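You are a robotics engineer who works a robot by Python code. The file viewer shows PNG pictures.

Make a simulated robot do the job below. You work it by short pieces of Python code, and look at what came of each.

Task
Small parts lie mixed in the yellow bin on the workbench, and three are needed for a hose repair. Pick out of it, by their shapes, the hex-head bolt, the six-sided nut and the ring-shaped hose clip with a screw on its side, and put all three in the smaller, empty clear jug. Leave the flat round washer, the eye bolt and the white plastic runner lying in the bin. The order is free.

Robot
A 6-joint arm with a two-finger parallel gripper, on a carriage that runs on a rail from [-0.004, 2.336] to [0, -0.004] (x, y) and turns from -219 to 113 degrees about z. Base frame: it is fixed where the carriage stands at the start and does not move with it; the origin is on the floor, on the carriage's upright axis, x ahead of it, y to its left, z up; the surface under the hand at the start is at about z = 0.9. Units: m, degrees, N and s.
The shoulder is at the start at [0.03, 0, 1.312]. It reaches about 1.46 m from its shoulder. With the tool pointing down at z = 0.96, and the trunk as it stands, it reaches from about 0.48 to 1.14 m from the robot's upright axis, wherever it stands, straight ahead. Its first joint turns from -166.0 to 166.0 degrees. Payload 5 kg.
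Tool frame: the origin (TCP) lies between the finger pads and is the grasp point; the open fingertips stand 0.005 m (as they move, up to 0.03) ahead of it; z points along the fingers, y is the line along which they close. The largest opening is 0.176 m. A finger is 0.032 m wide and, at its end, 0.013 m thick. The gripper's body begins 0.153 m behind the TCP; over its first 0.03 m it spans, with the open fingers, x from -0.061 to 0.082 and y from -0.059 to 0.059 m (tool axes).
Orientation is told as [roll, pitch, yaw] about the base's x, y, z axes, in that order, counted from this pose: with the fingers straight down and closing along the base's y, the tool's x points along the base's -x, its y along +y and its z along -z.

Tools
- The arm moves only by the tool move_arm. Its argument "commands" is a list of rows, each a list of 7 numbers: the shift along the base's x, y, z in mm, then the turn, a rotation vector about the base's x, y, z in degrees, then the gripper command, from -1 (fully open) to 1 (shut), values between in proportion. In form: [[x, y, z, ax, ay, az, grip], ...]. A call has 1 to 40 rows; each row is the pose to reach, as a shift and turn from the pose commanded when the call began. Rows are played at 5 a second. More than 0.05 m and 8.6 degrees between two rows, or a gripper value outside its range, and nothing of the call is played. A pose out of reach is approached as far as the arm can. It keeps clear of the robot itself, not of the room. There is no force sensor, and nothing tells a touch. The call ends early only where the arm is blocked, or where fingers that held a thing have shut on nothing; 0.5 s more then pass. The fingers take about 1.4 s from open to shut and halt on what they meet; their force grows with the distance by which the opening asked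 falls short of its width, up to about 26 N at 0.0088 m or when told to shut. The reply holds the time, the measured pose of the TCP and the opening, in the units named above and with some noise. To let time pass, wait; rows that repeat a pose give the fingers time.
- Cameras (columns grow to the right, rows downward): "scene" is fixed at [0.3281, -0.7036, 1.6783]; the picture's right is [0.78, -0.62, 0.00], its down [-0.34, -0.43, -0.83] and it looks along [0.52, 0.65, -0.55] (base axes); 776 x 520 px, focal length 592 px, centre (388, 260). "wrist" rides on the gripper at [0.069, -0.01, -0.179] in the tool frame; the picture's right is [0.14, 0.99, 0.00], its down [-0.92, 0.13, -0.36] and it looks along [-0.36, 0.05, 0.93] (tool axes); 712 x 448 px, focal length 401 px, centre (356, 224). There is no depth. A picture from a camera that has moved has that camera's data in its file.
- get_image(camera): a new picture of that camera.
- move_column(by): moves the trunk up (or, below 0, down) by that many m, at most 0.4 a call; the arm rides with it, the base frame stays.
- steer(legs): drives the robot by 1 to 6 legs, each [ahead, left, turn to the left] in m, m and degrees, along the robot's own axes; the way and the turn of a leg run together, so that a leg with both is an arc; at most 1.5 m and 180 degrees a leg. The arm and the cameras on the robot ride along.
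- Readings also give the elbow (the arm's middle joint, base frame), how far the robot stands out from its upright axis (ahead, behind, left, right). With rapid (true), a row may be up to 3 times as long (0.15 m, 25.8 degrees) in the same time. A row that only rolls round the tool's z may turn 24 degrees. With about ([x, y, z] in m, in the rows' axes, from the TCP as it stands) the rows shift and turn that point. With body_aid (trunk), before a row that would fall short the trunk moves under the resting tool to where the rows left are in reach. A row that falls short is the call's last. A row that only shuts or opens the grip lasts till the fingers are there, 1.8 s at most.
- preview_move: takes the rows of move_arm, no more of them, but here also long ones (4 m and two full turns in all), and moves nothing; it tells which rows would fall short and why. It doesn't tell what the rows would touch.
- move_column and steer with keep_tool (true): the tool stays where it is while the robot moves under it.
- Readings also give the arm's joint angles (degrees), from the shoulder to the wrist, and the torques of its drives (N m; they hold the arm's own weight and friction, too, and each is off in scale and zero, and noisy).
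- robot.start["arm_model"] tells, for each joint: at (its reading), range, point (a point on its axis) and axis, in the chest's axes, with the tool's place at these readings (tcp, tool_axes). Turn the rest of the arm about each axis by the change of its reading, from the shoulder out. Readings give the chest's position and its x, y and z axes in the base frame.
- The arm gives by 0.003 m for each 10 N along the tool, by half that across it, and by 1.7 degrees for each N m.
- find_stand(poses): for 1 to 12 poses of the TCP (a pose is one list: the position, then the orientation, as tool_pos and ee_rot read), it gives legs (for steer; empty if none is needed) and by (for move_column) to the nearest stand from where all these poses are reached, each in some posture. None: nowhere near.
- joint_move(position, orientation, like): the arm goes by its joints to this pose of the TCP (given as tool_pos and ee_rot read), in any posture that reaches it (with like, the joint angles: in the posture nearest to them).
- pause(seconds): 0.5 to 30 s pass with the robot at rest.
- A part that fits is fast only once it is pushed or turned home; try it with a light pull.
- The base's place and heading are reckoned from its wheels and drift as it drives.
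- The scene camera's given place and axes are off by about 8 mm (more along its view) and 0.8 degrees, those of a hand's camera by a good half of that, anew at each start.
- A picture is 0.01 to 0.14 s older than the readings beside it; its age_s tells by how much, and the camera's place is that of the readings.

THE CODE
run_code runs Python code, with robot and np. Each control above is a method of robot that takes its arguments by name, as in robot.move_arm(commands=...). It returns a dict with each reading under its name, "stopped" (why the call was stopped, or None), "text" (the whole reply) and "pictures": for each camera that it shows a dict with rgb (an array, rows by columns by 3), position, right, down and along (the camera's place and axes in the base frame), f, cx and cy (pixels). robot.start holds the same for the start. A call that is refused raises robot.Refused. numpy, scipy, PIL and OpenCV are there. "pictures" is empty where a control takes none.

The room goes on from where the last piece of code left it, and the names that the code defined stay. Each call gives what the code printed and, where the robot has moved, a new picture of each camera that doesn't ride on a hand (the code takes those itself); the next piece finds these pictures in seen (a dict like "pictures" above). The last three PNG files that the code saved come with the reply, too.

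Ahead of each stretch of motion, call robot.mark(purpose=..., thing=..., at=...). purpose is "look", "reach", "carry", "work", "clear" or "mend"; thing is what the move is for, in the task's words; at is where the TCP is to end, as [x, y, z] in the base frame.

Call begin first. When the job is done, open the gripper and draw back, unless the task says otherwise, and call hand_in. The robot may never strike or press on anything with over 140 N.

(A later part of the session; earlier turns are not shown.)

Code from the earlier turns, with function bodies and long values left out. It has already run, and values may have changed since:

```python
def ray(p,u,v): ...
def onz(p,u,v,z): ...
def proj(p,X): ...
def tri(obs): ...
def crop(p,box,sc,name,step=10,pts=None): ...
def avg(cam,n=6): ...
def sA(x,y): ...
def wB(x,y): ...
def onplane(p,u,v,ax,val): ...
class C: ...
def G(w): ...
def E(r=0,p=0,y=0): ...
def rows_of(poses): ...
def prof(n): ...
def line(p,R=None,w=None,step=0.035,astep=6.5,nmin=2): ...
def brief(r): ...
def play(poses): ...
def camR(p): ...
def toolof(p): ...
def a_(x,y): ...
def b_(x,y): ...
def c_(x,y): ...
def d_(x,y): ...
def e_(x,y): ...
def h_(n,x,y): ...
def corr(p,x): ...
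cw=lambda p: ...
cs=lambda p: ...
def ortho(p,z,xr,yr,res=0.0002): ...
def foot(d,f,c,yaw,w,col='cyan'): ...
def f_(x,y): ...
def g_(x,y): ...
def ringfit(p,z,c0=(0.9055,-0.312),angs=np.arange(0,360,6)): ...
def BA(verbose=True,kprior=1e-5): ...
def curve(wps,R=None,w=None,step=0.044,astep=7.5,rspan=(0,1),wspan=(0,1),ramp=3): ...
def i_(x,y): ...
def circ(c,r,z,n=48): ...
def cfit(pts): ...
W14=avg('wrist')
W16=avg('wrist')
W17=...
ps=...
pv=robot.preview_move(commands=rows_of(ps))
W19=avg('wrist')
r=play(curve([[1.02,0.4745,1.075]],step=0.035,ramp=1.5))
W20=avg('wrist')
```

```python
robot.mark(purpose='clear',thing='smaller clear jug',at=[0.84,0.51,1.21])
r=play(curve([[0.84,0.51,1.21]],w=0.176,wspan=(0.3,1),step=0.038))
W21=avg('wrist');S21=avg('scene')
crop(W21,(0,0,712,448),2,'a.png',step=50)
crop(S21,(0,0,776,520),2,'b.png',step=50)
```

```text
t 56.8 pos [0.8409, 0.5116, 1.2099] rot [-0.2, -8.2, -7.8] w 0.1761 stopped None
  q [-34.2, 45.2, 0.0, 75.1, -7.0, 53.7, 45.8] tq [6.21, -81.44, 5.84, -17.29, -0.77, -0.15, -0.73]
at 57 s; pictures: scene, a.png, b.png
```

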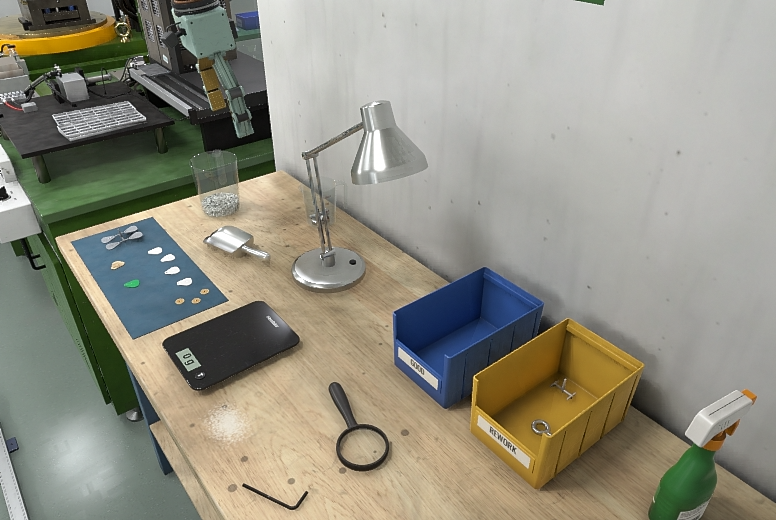

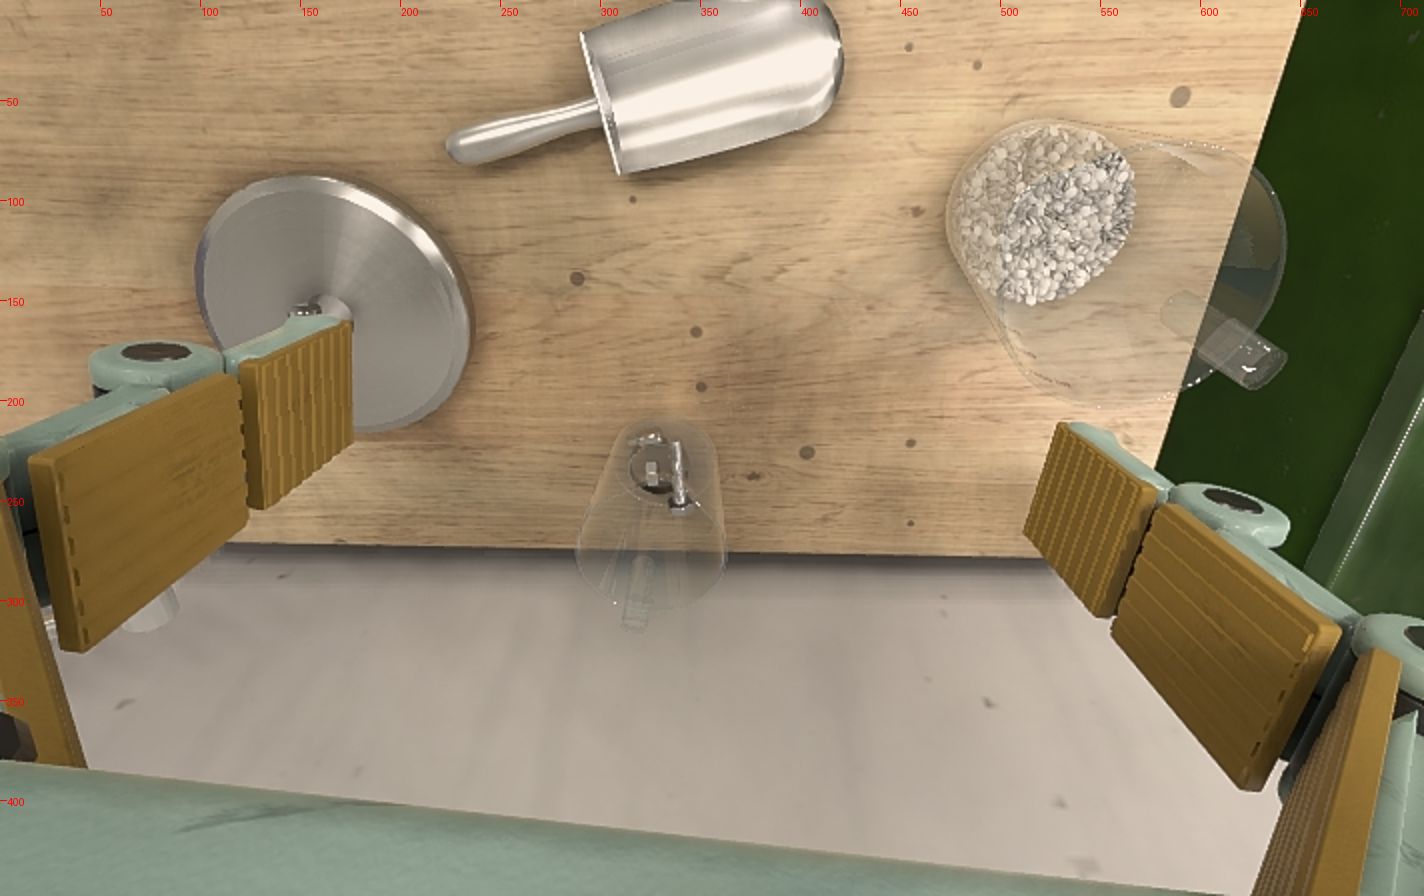

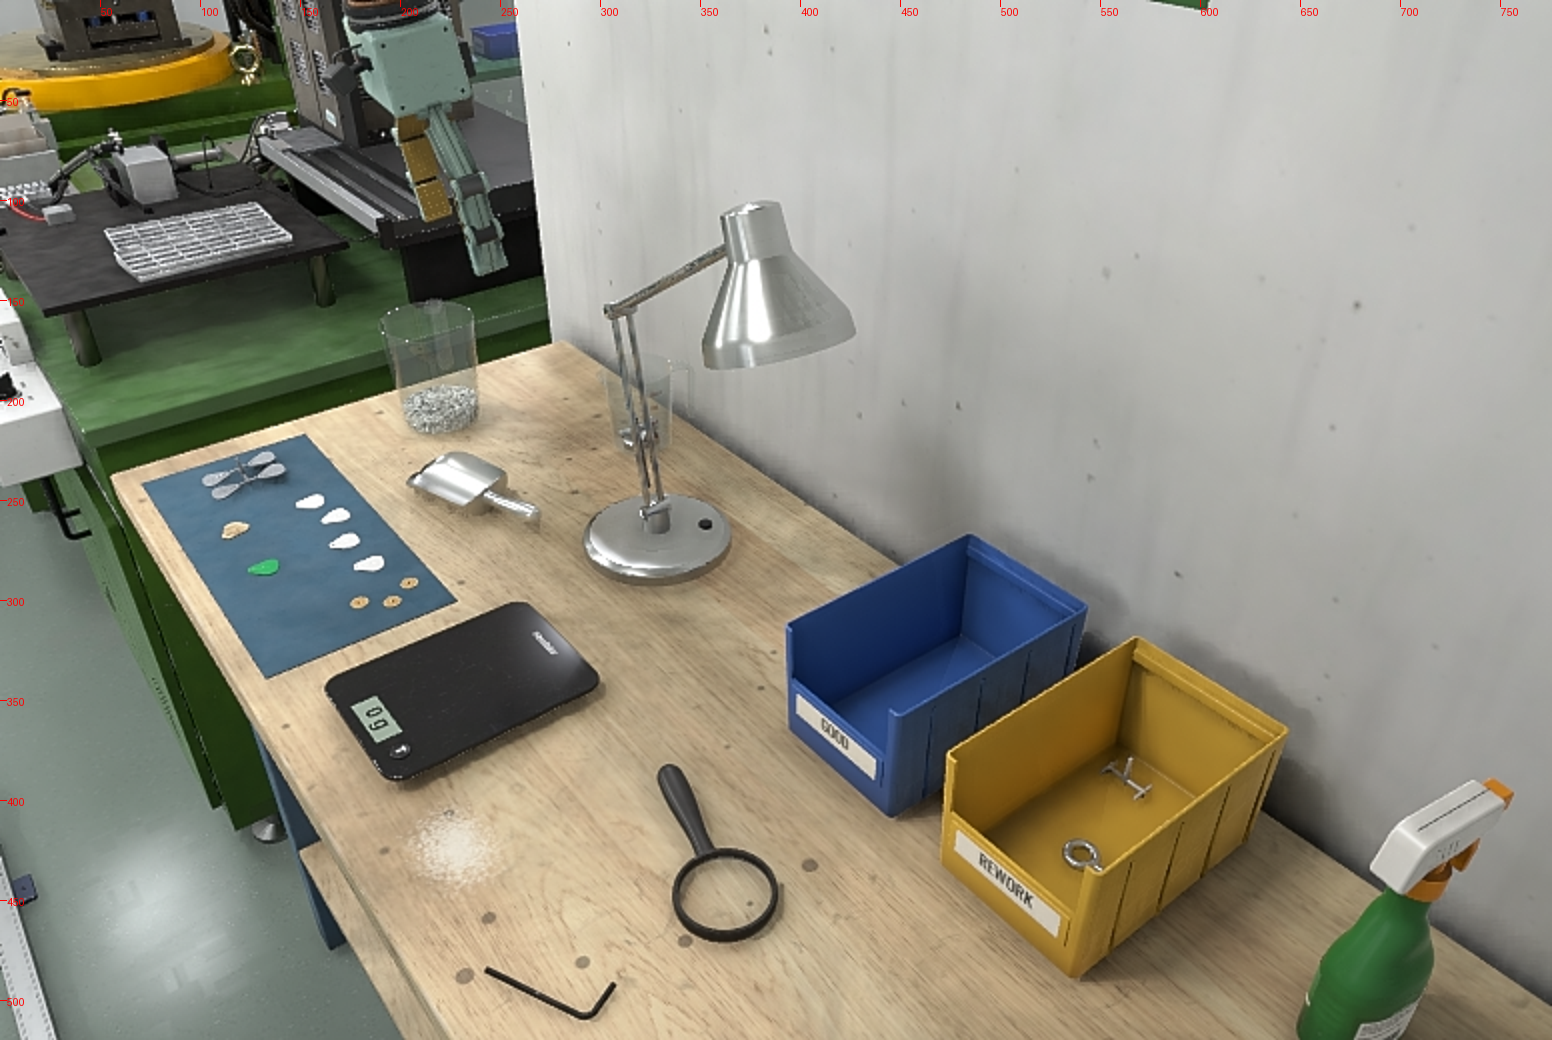

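Request:
hand_in()

```text
Handed in.
```

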